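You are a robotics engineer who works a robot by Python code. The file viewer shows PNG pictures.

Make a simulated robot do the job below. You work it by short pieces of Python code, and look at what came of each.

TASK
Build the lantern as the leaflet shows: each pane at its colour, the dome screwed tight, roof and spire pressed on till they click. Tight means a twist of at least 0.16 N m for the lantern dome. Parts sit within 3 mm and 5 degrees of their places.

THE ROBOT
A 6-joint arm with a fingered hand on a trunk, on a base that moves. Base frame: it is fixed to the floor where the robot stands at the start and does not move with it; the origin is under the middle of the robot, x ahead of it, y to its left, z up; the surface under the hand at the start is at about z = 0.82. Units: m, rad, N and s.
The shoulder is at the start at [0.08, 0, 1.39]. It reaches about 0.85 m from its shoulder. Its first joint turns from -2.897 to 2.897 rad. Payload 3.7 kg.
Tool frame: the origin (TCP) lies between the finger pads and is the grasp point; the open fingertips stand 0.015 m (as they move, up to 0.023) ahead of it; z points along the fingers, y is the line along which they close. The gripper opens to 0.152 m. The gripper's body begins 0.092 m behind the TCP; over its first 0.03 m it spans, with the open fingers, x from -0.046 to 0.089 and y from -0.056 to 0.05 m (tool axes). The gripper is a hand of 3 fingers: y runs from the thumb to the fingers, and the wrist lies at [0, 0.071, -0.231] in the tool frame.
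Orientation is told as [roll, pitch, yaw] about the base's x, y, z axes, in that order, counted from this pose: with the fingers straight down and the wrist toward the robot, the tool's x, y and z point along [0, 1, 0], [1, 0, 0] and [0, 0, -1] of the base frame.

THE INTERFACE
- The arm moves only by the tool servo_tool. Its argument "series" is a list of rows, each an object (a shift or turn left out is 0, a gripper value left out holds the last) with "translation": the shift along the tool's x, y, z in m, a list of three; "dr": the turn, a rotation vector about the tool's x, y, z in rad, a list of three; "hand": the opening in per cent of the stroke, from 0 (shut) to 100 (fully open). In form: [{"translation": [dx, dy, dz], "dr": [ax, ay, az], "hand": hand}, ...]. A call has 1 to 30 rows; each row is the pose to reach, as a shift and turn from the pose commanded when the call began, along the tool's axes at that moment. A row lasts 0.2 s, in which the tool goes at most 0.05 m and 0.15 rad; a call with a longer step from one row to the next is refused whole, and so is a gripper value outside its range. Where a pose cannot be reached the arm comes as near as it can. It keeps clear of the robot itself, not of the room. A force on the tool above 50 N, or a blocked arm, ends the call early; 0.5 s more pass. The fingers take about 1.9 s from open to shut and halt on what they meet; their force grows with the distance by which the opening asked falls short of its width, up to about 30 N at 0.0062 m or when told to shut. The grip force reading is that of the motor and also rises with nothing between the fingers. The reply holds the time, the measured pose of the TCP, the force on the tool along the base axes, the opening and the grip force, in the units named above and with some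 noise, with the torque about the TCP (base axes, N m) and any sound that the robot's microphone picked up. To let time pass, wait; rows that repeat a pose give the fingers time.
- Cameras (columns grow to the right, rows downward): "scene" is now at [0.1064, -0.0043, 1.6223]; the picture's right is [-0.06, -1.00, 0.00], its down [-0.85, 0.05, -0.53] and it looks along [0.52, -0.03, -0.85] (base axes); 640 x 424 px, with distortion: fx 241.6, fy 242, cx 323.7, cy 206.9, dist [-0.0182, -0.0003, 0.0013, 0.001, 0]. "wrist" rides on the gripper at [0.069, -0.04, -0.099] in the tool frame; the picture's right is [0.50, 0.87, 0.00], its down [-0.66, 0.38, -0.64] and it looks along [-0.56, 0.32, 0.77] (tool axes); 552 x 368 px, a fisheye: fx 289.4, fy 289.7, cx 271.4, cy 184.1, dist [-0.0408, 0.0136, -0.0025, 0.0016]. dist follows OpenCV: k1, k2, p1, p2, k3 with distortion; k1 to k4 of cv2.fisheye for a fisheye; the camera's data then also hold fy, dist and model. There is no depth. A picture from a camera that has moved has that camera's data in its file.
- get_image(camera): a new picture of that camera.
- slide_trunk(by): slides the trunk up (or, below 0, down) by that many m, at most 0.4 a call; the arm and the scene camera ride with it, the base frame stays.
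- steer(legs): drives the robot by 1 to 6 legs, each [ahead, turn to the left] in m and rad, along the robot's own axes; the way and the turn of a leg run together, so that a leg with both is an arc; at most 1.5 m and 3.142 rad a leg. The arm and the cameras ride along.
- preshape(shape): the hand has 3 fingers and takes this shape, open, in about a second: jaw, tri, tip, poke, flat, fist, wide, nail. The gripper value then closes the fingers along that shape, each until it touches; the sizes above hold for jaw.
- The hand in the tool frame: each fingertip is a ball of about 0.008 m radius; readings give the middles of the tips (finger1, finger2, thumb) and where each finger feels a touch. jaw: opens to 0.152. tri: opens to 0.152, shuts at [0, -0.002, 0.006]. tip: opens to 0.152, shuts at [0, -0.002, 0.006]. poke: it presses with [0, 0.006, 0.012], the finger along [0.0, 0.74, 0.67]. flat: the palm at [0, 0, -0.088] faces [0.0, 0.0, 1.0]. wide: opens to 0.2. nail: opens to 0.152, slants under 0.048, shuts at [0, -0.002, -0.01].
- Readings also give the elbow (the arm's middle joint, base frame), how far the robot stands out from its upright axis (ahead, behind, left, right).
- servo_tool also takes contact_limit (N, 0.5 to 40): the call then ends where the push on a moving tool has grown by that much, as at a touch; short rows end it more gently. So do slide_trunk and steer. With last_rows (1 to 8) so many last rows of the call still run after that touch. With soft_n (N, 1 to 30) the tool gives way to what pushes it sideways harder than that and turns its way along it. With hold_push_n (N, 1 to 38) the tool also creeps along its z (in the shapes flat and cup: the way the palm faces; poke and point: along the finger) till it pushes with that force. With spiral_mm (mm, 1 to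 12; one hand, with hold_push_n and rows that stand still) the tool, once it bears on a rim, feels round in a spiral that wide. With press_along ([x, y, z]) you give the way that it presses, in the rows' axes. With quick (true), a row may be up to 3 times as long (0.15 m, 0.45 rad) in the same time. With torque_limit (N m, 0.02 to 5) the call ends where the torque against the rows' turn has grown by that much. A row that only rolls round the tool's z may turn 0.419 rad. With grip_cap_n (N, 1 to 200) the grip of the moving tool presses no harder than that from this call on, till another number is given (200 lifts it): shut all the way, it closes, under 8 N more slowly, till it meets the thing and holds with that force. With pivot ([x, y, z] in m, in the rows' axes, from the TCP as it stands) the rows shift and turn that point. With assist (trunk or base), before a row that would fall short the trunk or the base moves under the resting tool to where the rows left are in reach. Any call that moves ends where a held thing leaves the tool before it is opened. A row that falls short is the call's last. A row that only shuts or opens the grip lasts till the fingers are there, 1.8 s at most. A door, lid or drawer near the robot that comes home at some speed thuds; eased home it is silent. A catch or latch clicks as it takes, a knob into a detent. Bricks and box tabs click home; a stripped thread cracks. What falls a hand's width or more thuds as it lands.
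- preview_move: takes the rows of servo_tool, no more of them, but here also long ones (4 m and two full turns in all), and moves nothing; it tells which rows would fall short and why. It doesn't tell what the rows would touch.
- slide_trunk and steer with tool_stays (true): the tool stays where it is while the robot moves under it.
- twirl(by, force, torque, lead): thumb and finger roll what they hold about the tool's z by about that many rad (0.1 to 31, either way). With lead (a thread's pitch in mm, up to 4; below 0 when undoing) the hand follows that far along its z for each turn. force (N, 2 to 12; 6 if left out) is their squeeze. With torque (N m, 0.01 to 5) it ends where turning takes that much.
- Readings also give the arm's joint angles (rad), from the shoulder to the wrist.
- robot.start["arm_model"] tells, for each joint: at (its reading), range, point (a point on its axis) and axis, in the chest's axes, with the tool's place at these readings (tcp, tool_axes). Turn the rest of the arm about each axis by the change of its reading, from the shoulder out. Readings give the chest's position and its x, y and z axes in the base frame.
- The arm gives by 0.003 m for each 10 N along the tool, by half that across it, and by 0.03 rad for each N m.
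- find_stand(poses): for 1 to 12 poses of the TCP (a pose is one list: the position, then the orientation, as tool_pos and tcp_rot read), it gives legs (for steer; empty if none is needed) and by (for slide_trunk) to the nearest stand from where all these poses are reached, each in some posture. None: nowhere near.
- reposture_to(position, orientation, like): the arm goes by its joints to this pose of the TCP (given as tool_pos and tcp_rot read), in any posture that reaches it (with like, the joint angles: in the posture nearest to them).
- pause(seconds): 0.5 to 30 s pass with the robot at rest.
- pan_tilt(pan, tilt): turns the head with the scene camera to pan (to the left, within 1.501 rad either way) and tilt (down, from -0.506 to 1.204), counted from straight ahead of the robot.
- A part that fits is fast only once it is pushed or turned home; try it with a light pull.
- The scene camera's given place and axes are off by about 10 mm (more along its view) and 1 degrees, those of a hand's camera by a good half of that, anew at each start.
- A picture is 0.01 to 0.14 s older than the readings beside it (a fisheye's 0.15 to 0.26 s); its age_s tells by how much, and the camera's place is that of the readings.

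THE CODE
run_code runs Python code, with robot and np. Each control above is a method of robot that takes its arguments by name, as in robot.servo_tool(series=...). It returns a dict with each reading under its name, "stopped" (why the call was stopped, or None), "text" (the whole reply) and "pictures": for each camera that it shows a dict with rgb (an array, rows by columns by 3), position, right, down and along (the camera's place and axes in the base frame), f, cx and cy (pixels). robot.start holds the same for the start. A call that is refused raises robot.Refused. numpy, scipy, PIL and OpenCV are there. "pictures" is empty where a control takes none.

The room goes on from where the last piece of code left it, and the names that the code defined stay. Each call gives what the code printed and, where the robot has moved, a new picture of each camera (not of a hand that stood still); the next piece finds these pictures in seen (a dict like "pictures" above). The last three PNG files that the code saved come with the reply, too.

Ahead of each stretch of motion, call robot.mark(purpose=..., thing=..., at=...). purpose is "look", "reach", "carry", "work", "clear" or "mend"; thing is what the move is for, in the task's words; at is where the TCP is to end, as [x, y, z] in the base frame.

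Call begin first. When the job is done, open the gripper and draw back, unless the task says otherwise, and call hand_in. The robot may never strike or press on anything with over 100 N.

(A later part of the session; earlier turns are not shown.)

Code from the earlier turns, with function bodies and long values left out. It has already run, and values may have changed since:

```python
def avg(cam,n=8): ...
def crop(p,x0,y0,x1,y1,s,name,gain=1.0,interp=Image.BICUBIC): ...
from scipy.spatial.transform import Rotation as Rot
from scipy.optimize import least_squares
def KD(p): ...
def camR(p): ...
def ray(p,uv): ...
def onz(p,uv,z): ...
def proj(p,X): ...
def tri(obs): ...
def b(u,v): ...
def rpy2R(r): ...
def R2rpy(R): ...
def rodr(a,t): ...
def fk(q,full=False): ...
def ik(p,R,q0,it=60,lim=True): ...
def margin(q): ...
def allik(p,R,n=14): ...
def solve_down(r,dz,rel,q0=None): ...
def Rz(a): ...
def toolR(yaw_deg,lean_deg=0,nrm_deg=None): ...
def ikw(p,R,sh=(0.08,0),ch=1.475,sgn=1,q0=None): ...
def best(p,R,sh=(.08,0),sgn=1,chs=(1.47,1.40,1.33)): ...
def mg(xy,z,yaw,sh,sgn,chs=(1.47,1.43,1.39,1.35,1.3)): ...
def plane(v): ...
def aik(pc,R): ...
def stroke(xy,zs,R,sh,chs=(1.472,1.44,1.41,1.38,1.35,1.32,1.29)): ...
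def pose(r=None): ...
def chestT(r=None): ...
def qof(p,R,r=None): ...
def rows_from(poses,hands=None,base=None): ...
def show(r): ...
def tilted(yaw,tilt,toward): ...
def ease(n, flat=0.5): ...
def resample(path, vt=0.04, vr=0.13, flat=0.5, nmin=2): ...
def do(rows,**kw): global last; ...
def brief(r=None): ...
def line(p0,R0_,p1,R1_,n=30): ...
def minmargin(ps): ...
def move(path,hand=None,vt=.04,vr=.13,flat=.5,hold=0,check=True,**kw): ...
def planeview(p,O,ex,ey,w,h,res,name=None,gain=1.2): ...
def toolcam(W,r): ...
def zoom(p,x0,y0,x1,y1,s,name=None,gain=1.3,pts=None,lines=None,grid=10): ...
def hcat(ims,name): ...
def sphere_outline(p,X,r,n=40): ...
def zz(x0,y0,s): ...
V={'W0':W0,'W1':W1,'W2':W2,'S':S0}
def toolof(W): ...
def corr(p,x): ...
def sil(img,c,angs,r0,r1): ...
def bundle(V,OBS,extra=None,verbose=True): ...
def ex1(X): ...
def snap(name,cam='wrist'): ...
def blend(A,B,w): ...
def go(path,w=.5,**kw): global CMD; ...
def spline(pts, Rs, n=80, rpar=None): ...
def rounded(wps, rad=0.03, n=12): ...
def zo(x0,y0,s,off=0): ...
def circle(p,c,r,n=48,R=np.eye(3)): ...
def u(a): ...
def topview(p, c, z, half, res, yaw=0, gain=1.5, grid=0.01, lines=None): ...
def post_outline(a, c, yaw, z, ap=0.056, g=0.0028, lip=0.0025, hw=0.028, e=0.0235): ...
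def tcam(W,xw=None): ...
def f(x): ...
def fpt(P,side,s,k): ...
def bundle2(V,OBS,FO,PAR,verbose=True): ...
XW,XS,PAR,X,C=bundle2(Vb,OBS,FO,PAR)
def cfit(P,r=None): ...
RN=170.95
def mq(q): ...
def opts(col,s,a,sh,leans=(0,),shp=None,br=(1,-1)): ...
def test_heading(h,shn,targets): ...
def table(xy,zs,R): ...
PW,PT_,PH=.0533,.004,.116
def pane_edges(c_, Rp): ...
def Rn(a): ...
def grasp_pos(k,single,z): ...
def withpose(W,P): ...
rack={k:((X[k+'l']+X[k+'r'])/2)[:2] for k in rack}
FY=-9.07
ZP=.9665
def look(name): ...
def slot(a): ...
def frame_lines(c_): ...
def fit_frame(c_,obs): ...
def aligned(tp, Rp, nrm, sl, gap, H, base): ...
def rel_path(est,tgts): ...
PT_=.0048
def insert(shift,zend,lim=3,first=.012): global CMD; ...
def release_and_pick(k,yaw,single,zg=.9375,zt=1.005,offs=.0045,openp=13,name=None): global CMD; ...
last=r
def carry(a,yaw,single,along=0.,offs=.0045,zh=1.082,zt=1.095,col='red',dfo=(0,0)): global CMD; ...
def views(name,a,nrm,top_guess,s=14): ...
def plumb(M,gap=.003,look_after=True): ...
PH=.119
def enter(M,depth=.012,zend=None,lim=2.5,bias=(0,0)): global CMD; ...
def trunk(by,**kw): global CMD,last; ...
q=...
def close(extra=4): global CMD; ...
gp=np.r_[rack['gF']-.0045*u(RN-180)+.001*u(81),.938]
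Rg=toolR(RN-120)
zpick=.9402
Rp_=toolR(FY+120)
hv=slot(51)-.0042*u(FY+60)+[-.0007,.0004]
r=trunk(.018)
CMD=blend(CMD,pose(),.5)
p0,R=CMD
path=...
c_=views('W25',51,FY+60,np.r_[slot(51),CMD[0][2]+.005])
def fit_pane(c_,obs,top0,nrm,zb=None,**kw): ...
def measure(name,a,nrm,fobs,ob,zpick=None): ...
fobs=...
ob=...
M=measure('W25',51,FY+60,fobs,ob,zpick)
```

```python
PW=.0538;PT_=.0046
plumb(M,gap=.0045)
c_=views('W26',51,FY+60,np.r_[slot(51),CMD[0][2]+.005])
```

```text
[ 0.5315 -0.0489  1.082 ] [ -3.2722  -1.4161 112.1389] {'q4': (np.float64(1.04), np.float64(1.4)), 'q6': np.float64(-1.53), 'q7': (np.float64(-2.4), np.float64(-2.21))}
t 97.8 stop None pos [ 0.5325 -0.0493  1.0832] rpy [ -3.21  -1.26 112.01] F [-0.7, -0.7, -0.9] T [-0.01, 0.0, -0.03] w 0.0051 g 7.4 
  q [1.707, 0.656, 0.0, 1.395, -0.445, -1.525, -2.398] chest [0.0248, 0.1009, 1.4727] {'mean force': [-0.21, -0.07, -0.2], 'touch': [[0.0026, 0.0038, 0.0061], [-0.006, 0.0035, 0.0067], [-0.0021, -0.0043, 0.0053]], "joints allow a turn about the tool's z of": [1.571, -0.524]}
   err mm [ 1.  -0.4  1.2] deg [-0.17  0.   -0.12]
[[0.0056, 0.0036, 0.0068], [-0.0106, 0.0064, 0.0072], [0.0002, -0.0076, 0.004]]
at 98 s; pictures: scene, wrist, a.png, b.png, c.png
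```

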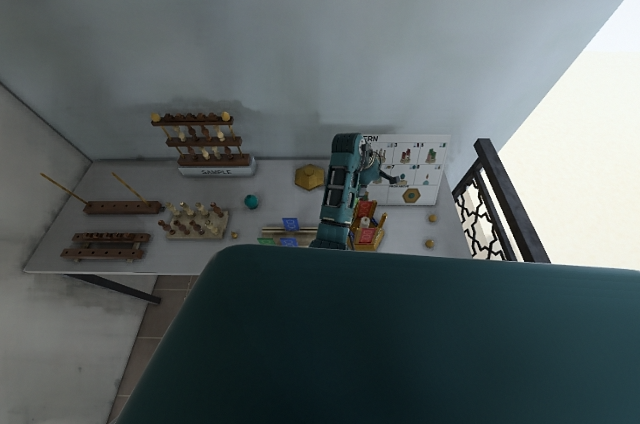

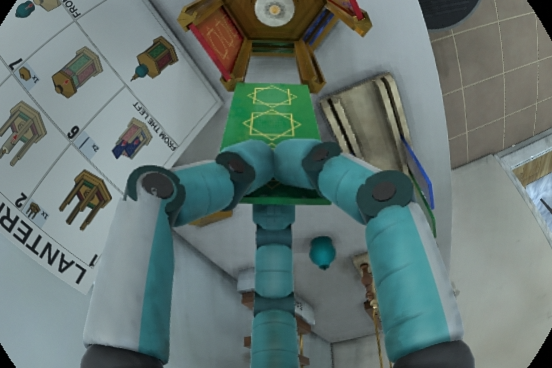

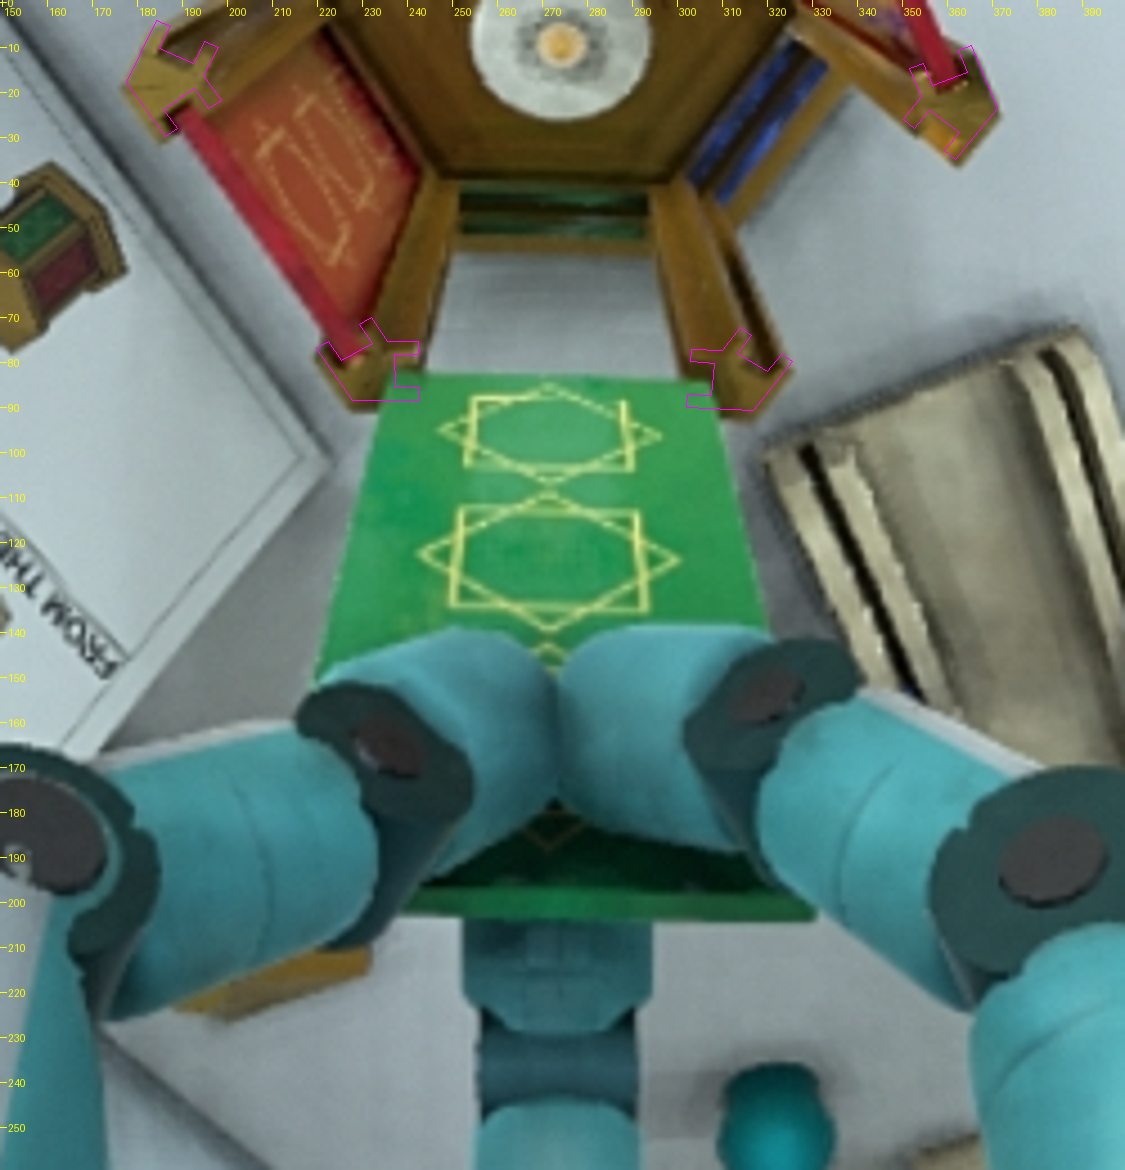

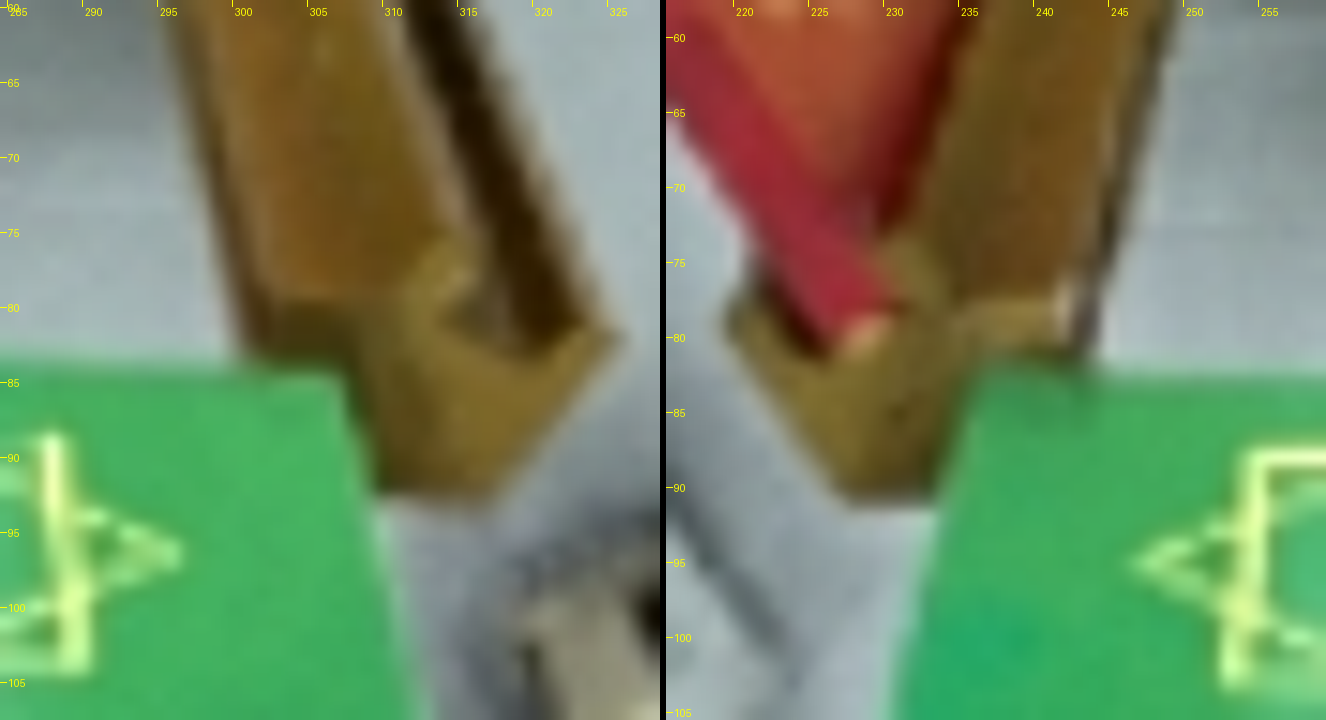

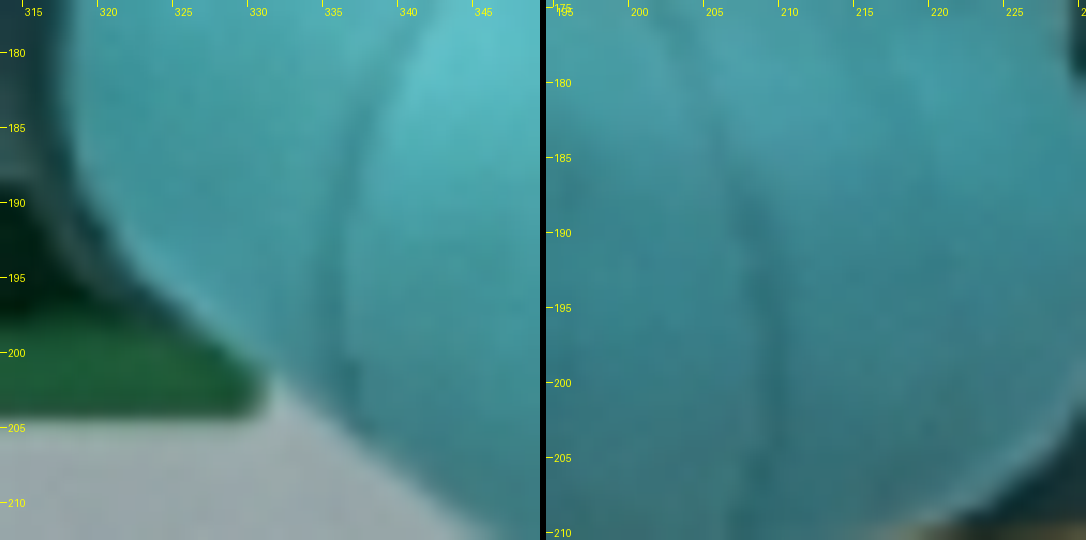

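```python
fobs=[(51,-1,'oc',(227.5,91.3)),(-9,1,'oo',(219.2,79)),(51,1,'oc',(317,93.3)),(111,-1,'oo',(326.2,82)),(-9,-1,'oc',(176.3,19)),(171,-1,'oc',(372,25.3))]
ob[0]=(-1,-1,1,(235.7,82.4));ob[1]=(-1,1,1,(307.3,84.4))
M=measure('W26',51,FY+60,fobs,ob,zpick)
r=enter(M,zend=zpick+.016,lim=2.5)
c_=look('W27');zoom(c_,150,30,400,260,4.5,'a.png',gain=1.5,grid=20)
```

```text
frame offset mm [0.7  0.76 1.8 ] res 2.3
pane top [ 0.536  -0.0465  1.091 ] bottom [ 0.5359 -0.0468  0.9723] rot deg (about normal, along, up) [-0.03  0.17  0.06] dims [0.0044 0.0542 0.1187] res [ 1.1  0.2 -0.2 -0.5  0.4  0.8  0.2  0.   0.8  0.1  0.5 -0.  -0.7  1.  -0.4  0.3]
bottom-slot (normal,along,up) mm [-0.99 -0.73  3.95]  top [ -0.65  -0.66 122.66]
target [ 0.5317 -0.0481  1.0824] [ -3.3825  -1.4774 112.0433] touch z 1.0784132698358868 30 {'q4': (np.float64(1.03), np.float64(1.4)), 'q6': np.float64(-1.53), 'q7': (np.float64(-2.4), np.float64(-2.2))}
t 101.8 stop stopped in row 18: the force on the tool changed by as much as was asked; the commanded pose now lies on the row's line, as far along as the tool got pos [ 0.5308 -0.048   1.0231] rpy [ -3.5   -1.72 112.01] F [-0.8, -0.3, -0.8] T [0.02, -0.01, 0.01] w 0.0051 g 8.1 
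  q [1.709, 0.609, 0.0, 1.257, -0.447, -1.36, -2.318] chest [0.0246, 0.1005, 1.4727] {'touch': [[0.0021, 0.0045, 0.0058], [-0.0061, 0.0035, 0.0063], [-0.0023, -0.0038, 0.0048]], "joints allow a turn about the tool's z of": [1.222, -0.524], 'stopped in row 18': "the force on the tool changed by as much as was asked; the commanded pose now lies on the row's line, as far along as the tool got"}
[[0.0056, 0.0036, 0.0068], [-0.0106, 0.0064, 0.0072], [0.0002, -0.0076, 0.004]]
at 102 s; pictures: scene, wrist, a.png
```

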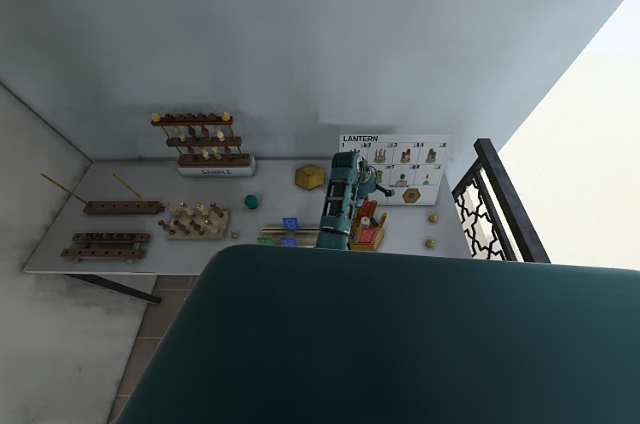

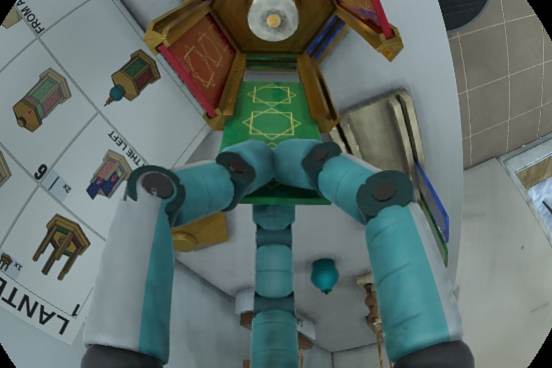

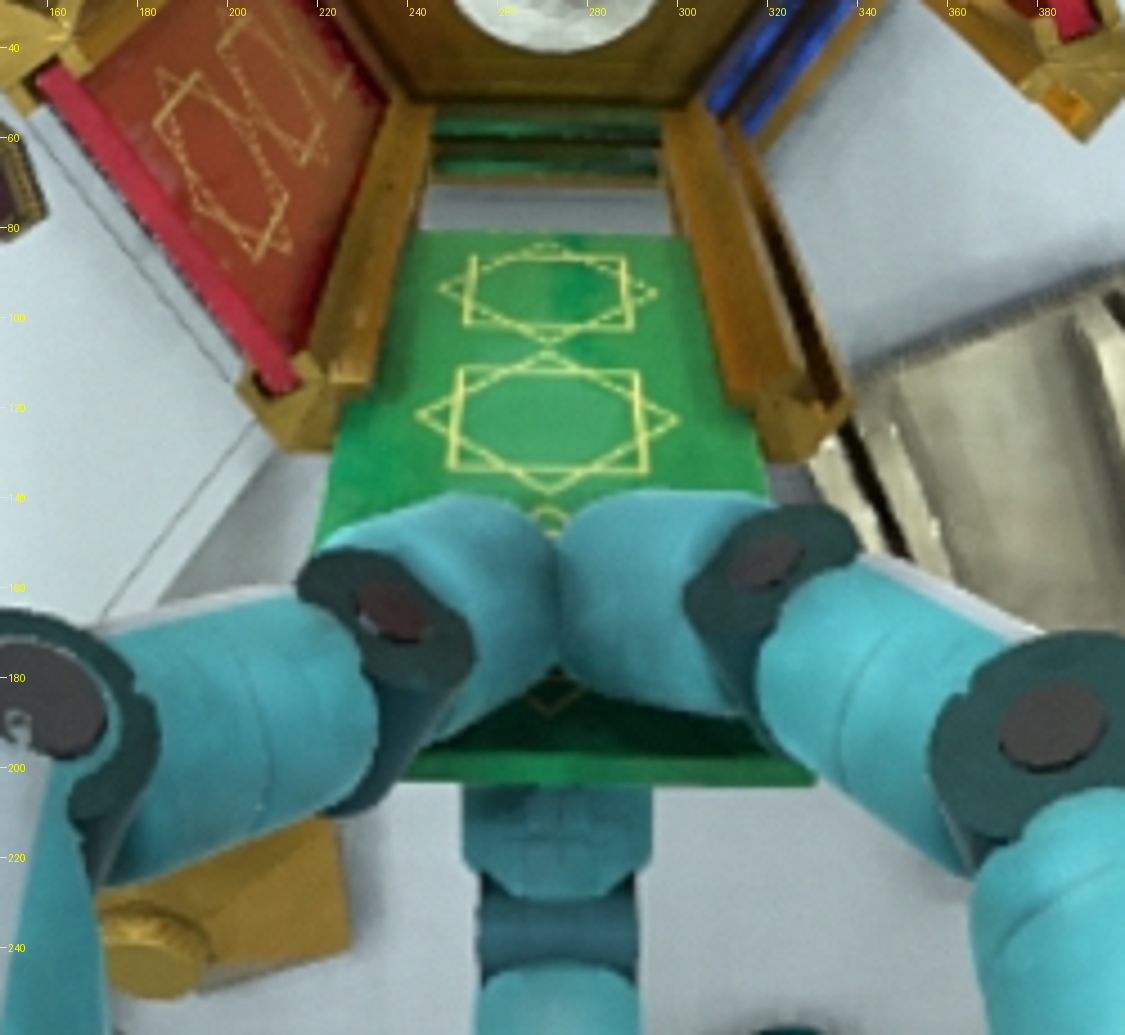

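```python
r=insert(np.r_[-.0006*u(51),0],zpick+.016,lim=4,first=0)
c_=look('W28');zoom(c_,150,30,400,260,4.5,'a.png',gain=1.5,grid=20)
```

```text
t 105.4 stop stopped in row 15: the force on the tool changed by as much as was asked; the commanded pose now lies on the row's line, as far along as the tool got pos [ 0.5303 -0.048   0.9601] rpy [ -3.44  -1.83 112.01] F [-0.3, -1.5, 1.9] T [0.0, -0.01, -0.02] w 0.0053 g 7.7 
  q [1.709, 0.595, 0.0, 1.042, -0.48, -1.154, -2.211] chest [0.0241, 0.1002, 1.4727] {'touch': [[0.002, 0.0035, 0.0054], [-0.0064, 0.0039, 0.0063], [-0.0019, -0.0041, 0.0053]], "joints allow a turn about the tool's z of": [0.698, -0.524], 'stopped in row 15': "the force on the tool changed by as much as was asked; the commanded pose now lies on the row's line, as far along as the tool got"}
[[0.007, 0.0031, 0.0054], [-0.0109, 0.0068, 0.0067], [0.0002, -0.0076, 0.004]]
at 105 s; pictures: scene, wrist, a.png
```

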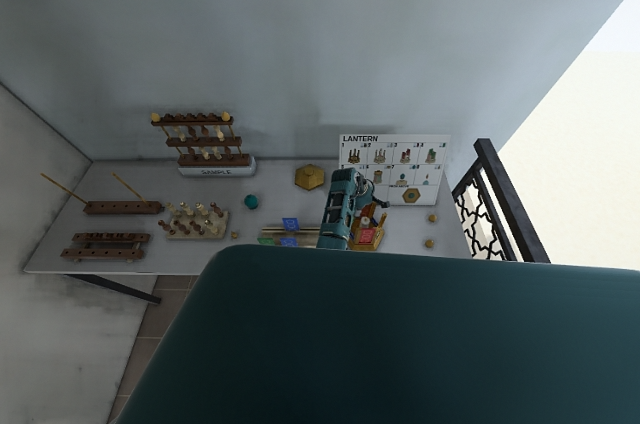

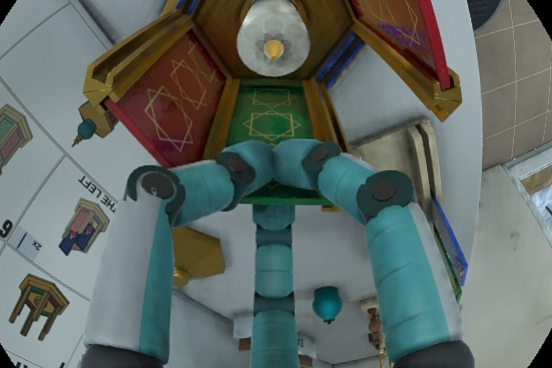

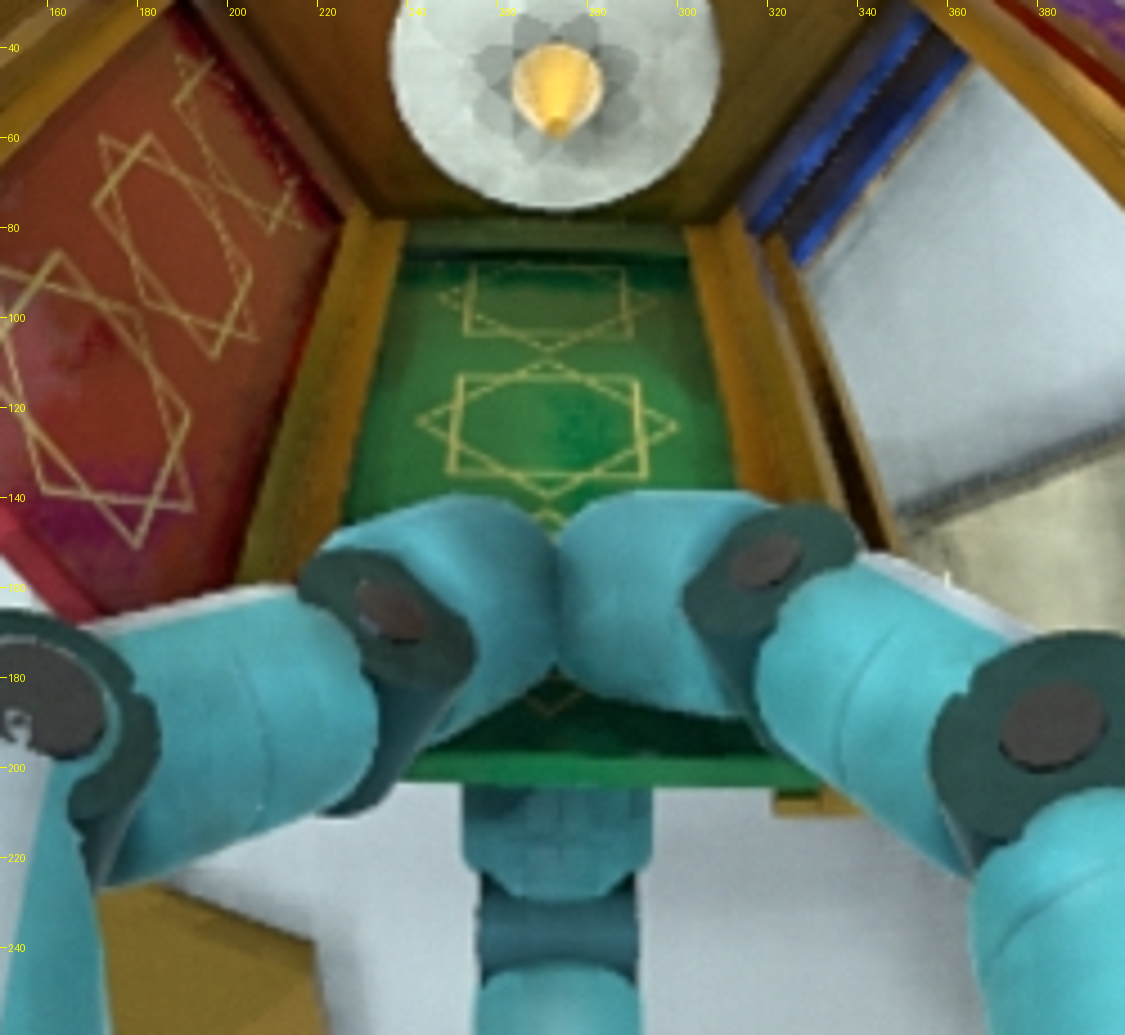

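```python
def release_and_pick(k,yaw,single,prev,zg=.938,zt=1.005,offs=.0042,openp=13,along=.001):
    global CMD
    col={'r':'red','g':'green','b':'blue'}[k[0]]
    Rg=toolR(yaw);gp=np.r_[rack[k]-offs*u(single)+along*u(81),zg];p0,R=CMD
    path=rounded([CMD,(np.r_[p0[:2],zt+.012],R),(np.r_[gp[:2],zt],Rg),(gp,Rg)],[.022,.03]);print(minmargin(path))
    robot.mark(purpose='clear',thing=prev,at=[p0[0],p0[1],zt])
    r=do([{'hand':openp}]);brief(r)
    robot.mark(purpose='reach',thing=col+' pane',at=gp.tolist())
    go(path,vt=.032,vr=.12,hand=lambda s:openp+(24-openp)*np.clip((s-.25)*2.5,0,1),flat=.4)
    close()
release_and_pick('gN',RN,RN-180,'green pane')
zpick=pose()[0][2]
c_=look('W29');zoom(c_,150,30,400,260,4.5,'a.png',lines=[proj(c_,e) for e in pane_edges(np.r_[rack['gN'],.945],Rn(RN))])
```

```text
{'q4': (np.float64(1.04), np.float64(1.76)), 'q6': np.float64(-1.41), 'q7': (np.float64(-2.71), np.float64(-2.21))}
t 106.4 stop None pos [ 0.531  -0.049   0.9609] rpy [ -3.44  -1.83 112.01] F [-0.7, -0.1, 0.2] T [0.07, 0.0, 0.0] w 0.0219 g 0.0 
  q [1.707, 0.597, 0.0, 1.04, -0.48, -1.155, -2.21] chest [0.0245, 0.1006, 1.4727] {'mean force': [-0.22, -1.47, -0.05], "joints allow a turn about the tool's z of": [0.698, -0.524]}
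t 110.6 stop None pos [0.4688 0.28   0.939 ] rpy [  0.    -0.17 171.03] F [-0.3, 0.6, -0.3] T [-0.03, -0.02, 0.01] w 0.0374 g 0.1 
  q [1.038, 0.23, 0.0, 1.553, -0.316, -1.162, -2.648] chest [0.0247, 0.1008, 1.4727] {"joints allow a turn about the tool's z of": [1.745, -0.175]}
   err mm [-1.4  0.1  1. ] deg [0.03 0.17 0.08]
t 112.9 stop None pos [0.4687 0.2802 0.939 ] rpy [  0.    -0.11 170.91] F [0.5, -0.5, -0.2] T [-0.04, -0.05, -0.02] w 0.0061 g 8.4 
  q [1.038, 0.229, 0.0, 1.555, -0.318, -1.161, -2.646] chest [0.0246, 0.1008, 1.4727] {'mean force': [-0.01, -0.23, 0.3], 'touch': [[0.0051, -0.0013, 0.0046], [-0.005, -0.0001, 0.0052], [-0.0005, -0.0071, 0.0083]], "joints allow a turn about the tool's z of": [1.745, -0.175]}
[[0.0065, 0.0044, 0.0062], [-0.0065, 0.0039, 0.0052], [0.0002, -0.0131, 0.0065]]
at 113 s; pictures: scene, wrist, a.png
```

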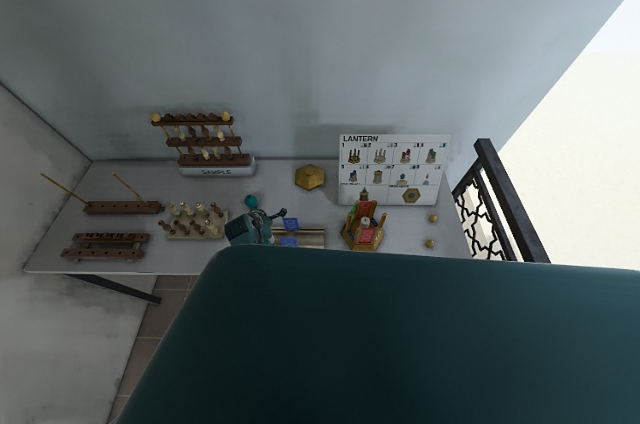

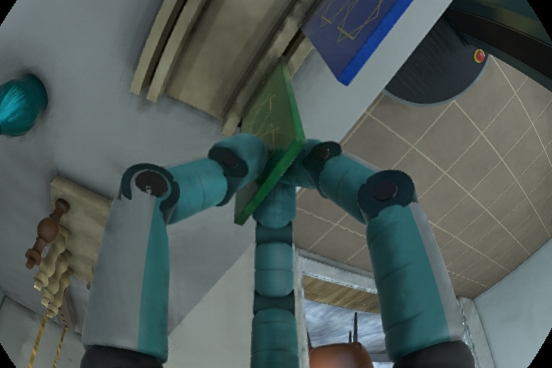

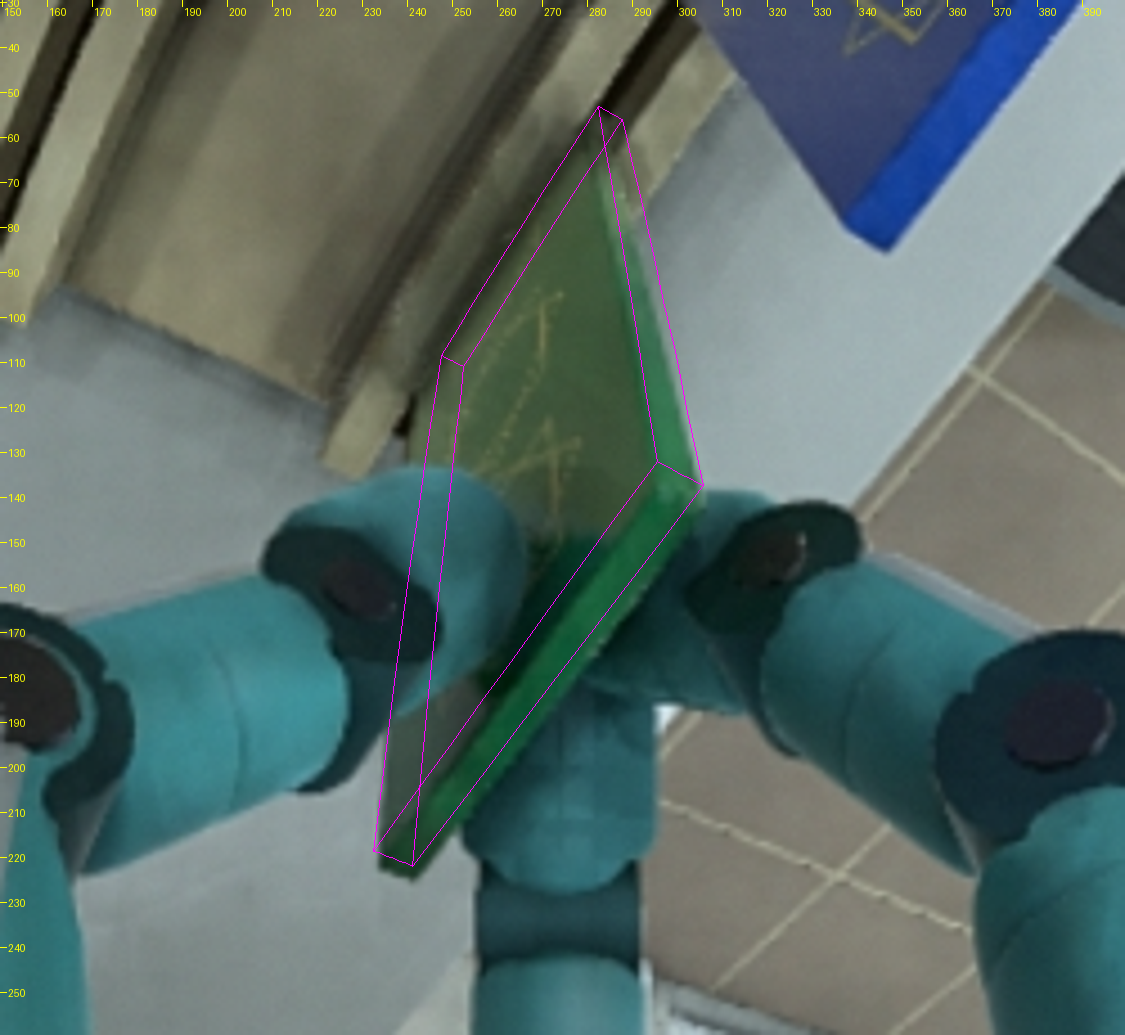

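```python
hv=slot(231)-.0045*u(FY+240)+[-.0007,.0004]
for tilt in (0,3,6,-3):
    R_=tilted(FY+60,tilt,231)
    print(tilt,[(None if (q:=qof(np.r_[hv,z],R_)) is None else (round(float(q[3]),2),round(float(q[5]),3))) for z in (1.098,1.087,1.05,1.0,.958)])
Rp_=toolR(FY+60);p0,R=CMD
path=rounded([CMD,(np.r_[p0[:2],1.03],R),(np.r_[p0[:2]+[.005,-.06],1.093],toolR(148)),(np.r_[hv+[.002,.10],1.096],toolR(80)),(np.r_[hv,1.096],Rp_),(np.r_[hv,1.087],Rp_)],[.03,.04,.04,.005]);print(minmargin(path),len(resample(path,.032,.13,.5)))
```

```text
0 [(1.1, -1.965), (1.08, -1.941), (0.98, -1.851), (0.78, -1.703), (0.45, -1.507)]
3 [(1.08, -1.959), (1.05, -1.936), (0.95, -1.849), (0.73, -1.7), None]
6 [(1.04, -1.953), (1.02, -1.93), (0.91, -1.845), (0.67, -1.695), None]
-3 [(1.13, -1.971), (1.1, -1.946), (1.01, -1.854), (0.82, -1.703), (0.54, -1.523)]
{'q4': (np.float64(1.08), np.float64(1.92)), 'q6': np.float64(-1.96), 'q7': (np.float64(-2.73), np.float64(-1.65))} 24
at 113 s; pictures: none, as the robot has not moved
```

```python
robot.mark(purpose='carry',thing='green pane',at=[*hv,.96])
go(path,vt=.032,vr=.13,hold=2,flat=.5);print(last['fingertips'])
c_=views('W30',231,FY+240,np.r_[slot(231),CMD[0][2]+.007])
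```

```text
t 118.6 stop None pos [ 0.4687 -0.1286  1.0862] rpy [ 0.   -0.06 51.11] F [-0.2, -0.1, -0.4] T [0.02, -0.04, 0.0] w 0.0058 g 7.5 
  q [1.836, 0.824, 0.0, 1.07, -0.74, -1.936, -1.644] chest [0.0246, 0.1005, 1.4727] {'mean force': [-0.37, 0.03, -0.06], 'touch': [[0.0049, -0.0007, 0.0069], [-0.0054, -0.0002, 0.0048], [0.0005, -0.0081, 0.0058]], "joints allow a turn about the tool's z of": [0.175, -1.396]}
   err mm [ 1.4  0.2 -0.8] deg [ 0.04 -0.04  0.18]
[[0.0057, 0.0037, 0.0058], [-0.0066, 0.0039, 0.0047], [0.0003, -0.013, 0.0077]]
at 119 s; pictures: scene, wrist, a.png, b.png, c.png
```

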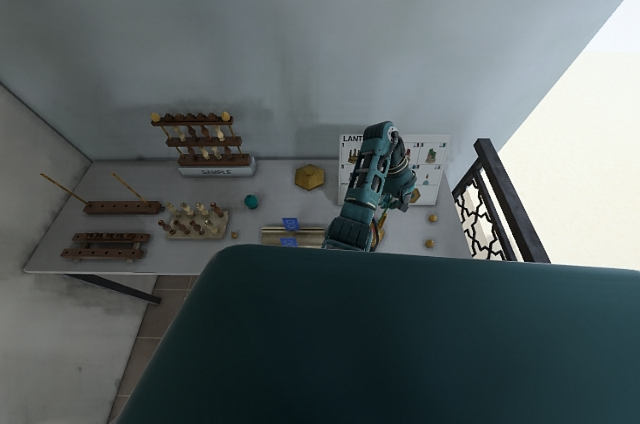

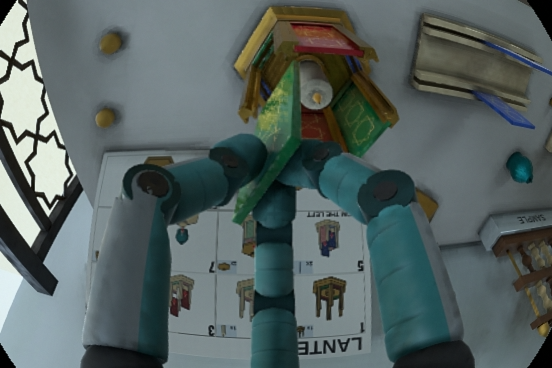

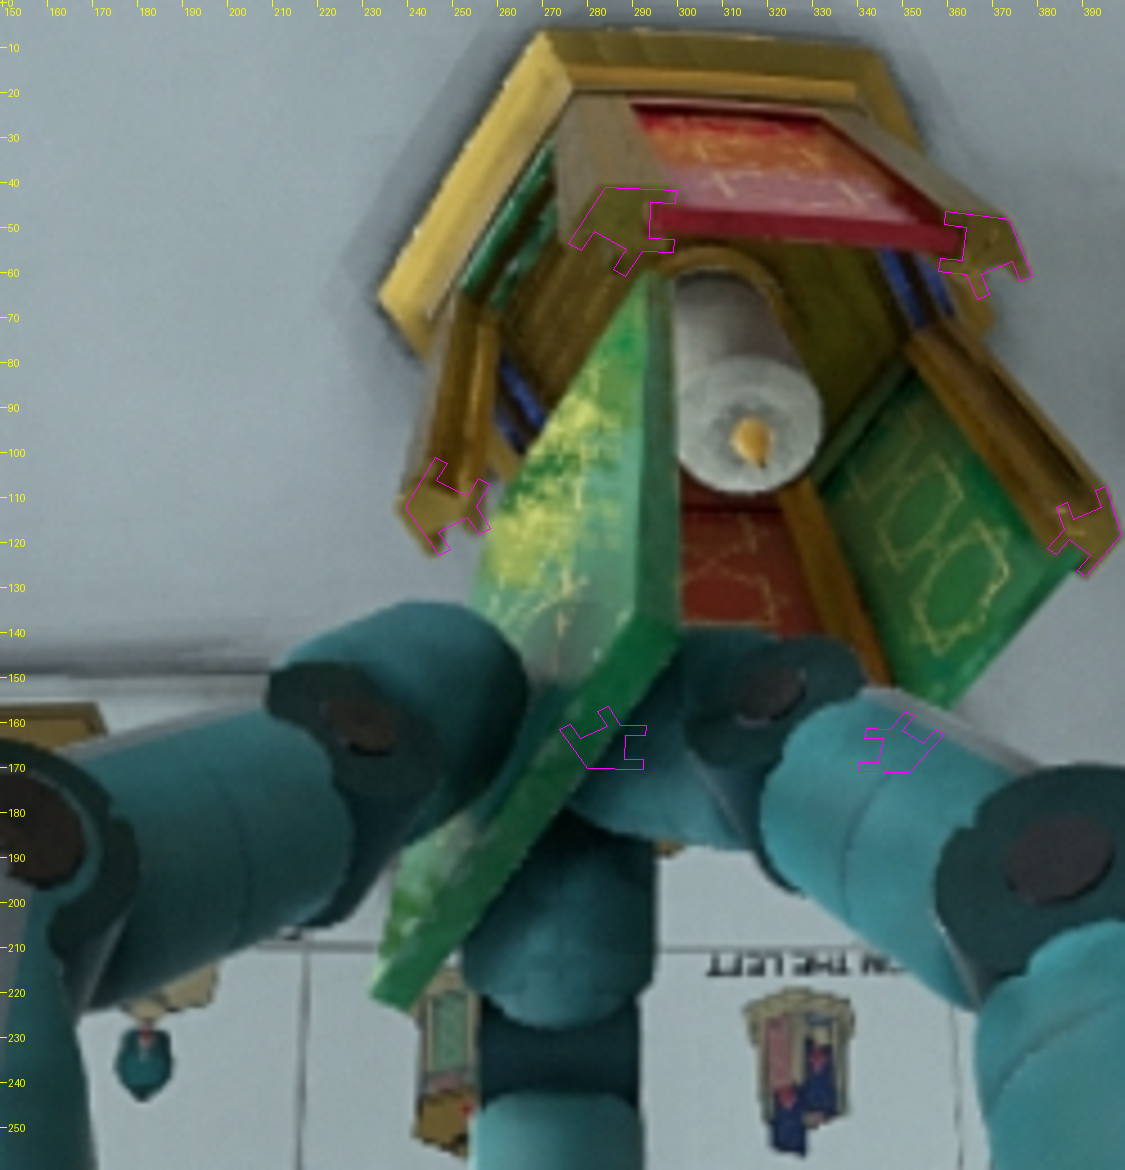

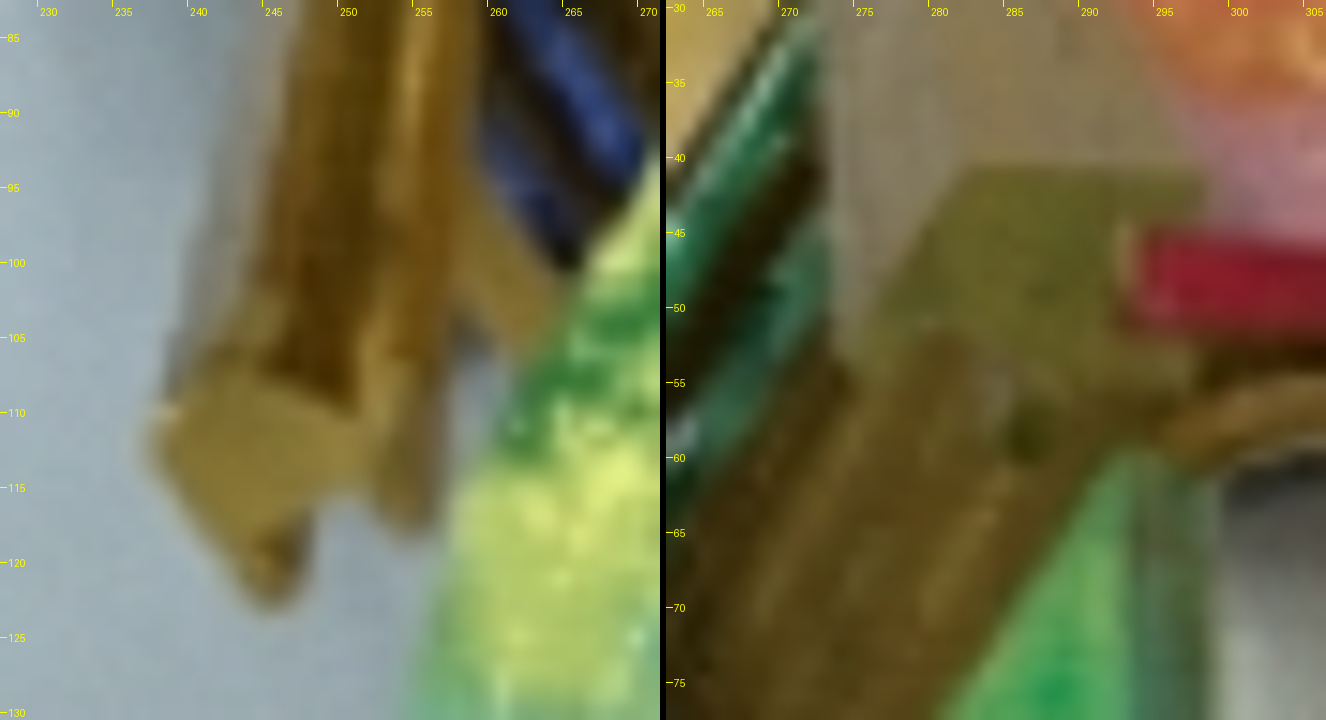

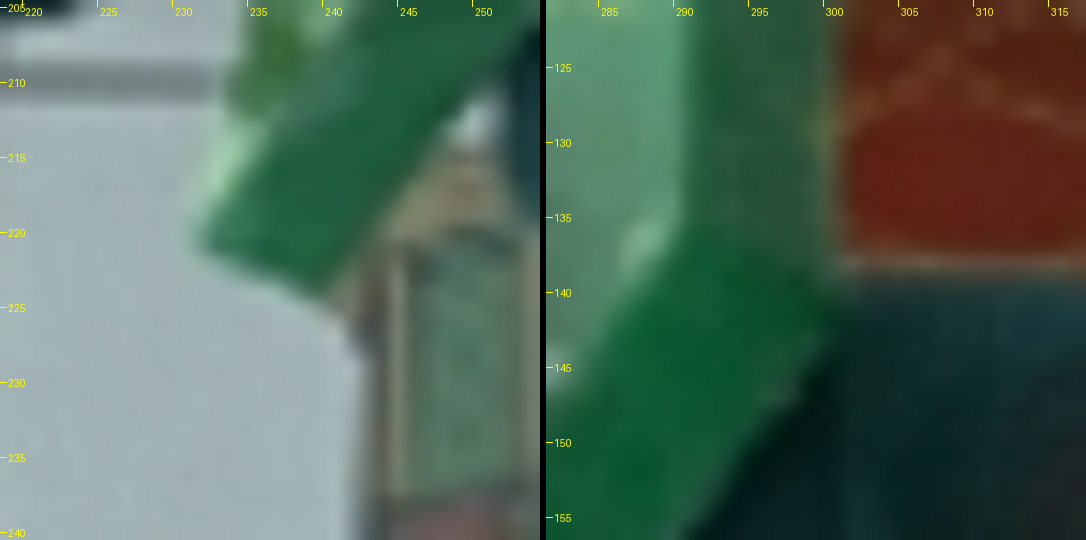

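```python
fobs=[(231,-1,'oc',(283,40.7)),(171,1,'oo',(298.5,41.3)),(231,-1,'oo',(274.7,53.7)),(231,1,'oc',(237.5,111.7)),(291,-1,'oo',(245.3,123.7)),(291,-1,'ii',(256.7,117.3))]
ob=[(1,-1,0,(290.3,135.5)),(-1,-1,0,(301.2,141)),(1,1,0,(231.3,221.2)),(-1,1,0,(240,225)),(1,-1,1,(292.8,59)),(-1,-1,1,(298.3,61.7)),
('L',(1,-1,1),(1,1,1),(281,77)),('L',(1,-1,1),(1,1,1),(271,93.5)),('L',(1,-1,1),(1,1,1),(262,107.5)),('L',(1,1,0),(1,1,1),(254.6,130))]
M=measure('W30',231,FY+240,fobs,ob,None)
M=measure('W30',231,FY+240,fobs,ob,zpick)
plumb(M,gap=.005)
c_=views('W31',231,FY+240,np.r_[slot(231),CMD[0][2]+.007])
```

```text
frame offset mm [-0.48 -1.12  0.75] res 1.3
pane top [ 0.465  -0.1337  1.0934] bottom [ 0.4695 -0.1249  0.9747] rot deg (about normal, along, up) [-0.93  4.69  1.59] dims [0.0046 0.0537 0.1191] res [ 0.3 -0.3 -0.2  0.4  0.  -0.   0.1 -0.  -0.1 -0.7 -0.4  0.2  0.5 -0.2  1.1  1.  -0.8  0.1 -0.2  0.2]
bottom-slot (normal,along,up) mm [-9.95 -1.88  7.42]  top [ -0.24   0.2  126.13]
frame offset mm [-0.48 -1.12  0.75] res 1.3
pane top [ 0.4648 -0.1337  1.0936] bottom [ 0.4693 -0.1249  0.9751] rot deg (about normal, along, up) [-0.93  4.7   1.59] dims [0.0046 0.0536 0.1189] res [ 0.3 -0.4 -0.2  0.4 -0.   0.   0.1  0.  -0.1 -0.8 -0.4  0.1  0.5 -0.2  1.1  1.  -0.8  0.1 -0.5 -0.2 -0.4]
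bottom-slot (normal,along,up) mm [-9.85 -2.03  7.88]  top [ -0.15   0.04 126.36]
[ 0.4677 -0.1294  1.0837] [-0.9912  4.6547 49.3849] None
t 120.1 stop None pos [ 0.4681 -0.1307  1.0832] rpy [-1.03  4.35 49.5 ] F [0.5, -0.1, -1.0] T [-0.02, 0.01, 0.0] w 0.0058 g 8.3 
  q [1.805, 0.829, 0.0, 1.026, -0.815, -1.929, -1.592] chest [0.0247, 0.1008, 1.4727] {'mean force': [-0.16, 0.48, 0.24], 'touch': [[0.0042, -0.0008, 0.0059], [-0.0047, 0.0007, 0.0052], [-0.0001, -0.0068, 0.0061]], "joints allow a turn about the tool's z of": [0.175, -1.396]}
   err mm [ 0.4 -1.3 -0.5] deg [ 0.2  -0.23  0.12]
[[0.006, 0.0042, 0.0052], [-0.0066, 0.0039, 0.0047], [0.0003, -0.013, 0.0077]]
at 120 s; pictures: scene, wrist, a.png, b.png, c.png
```

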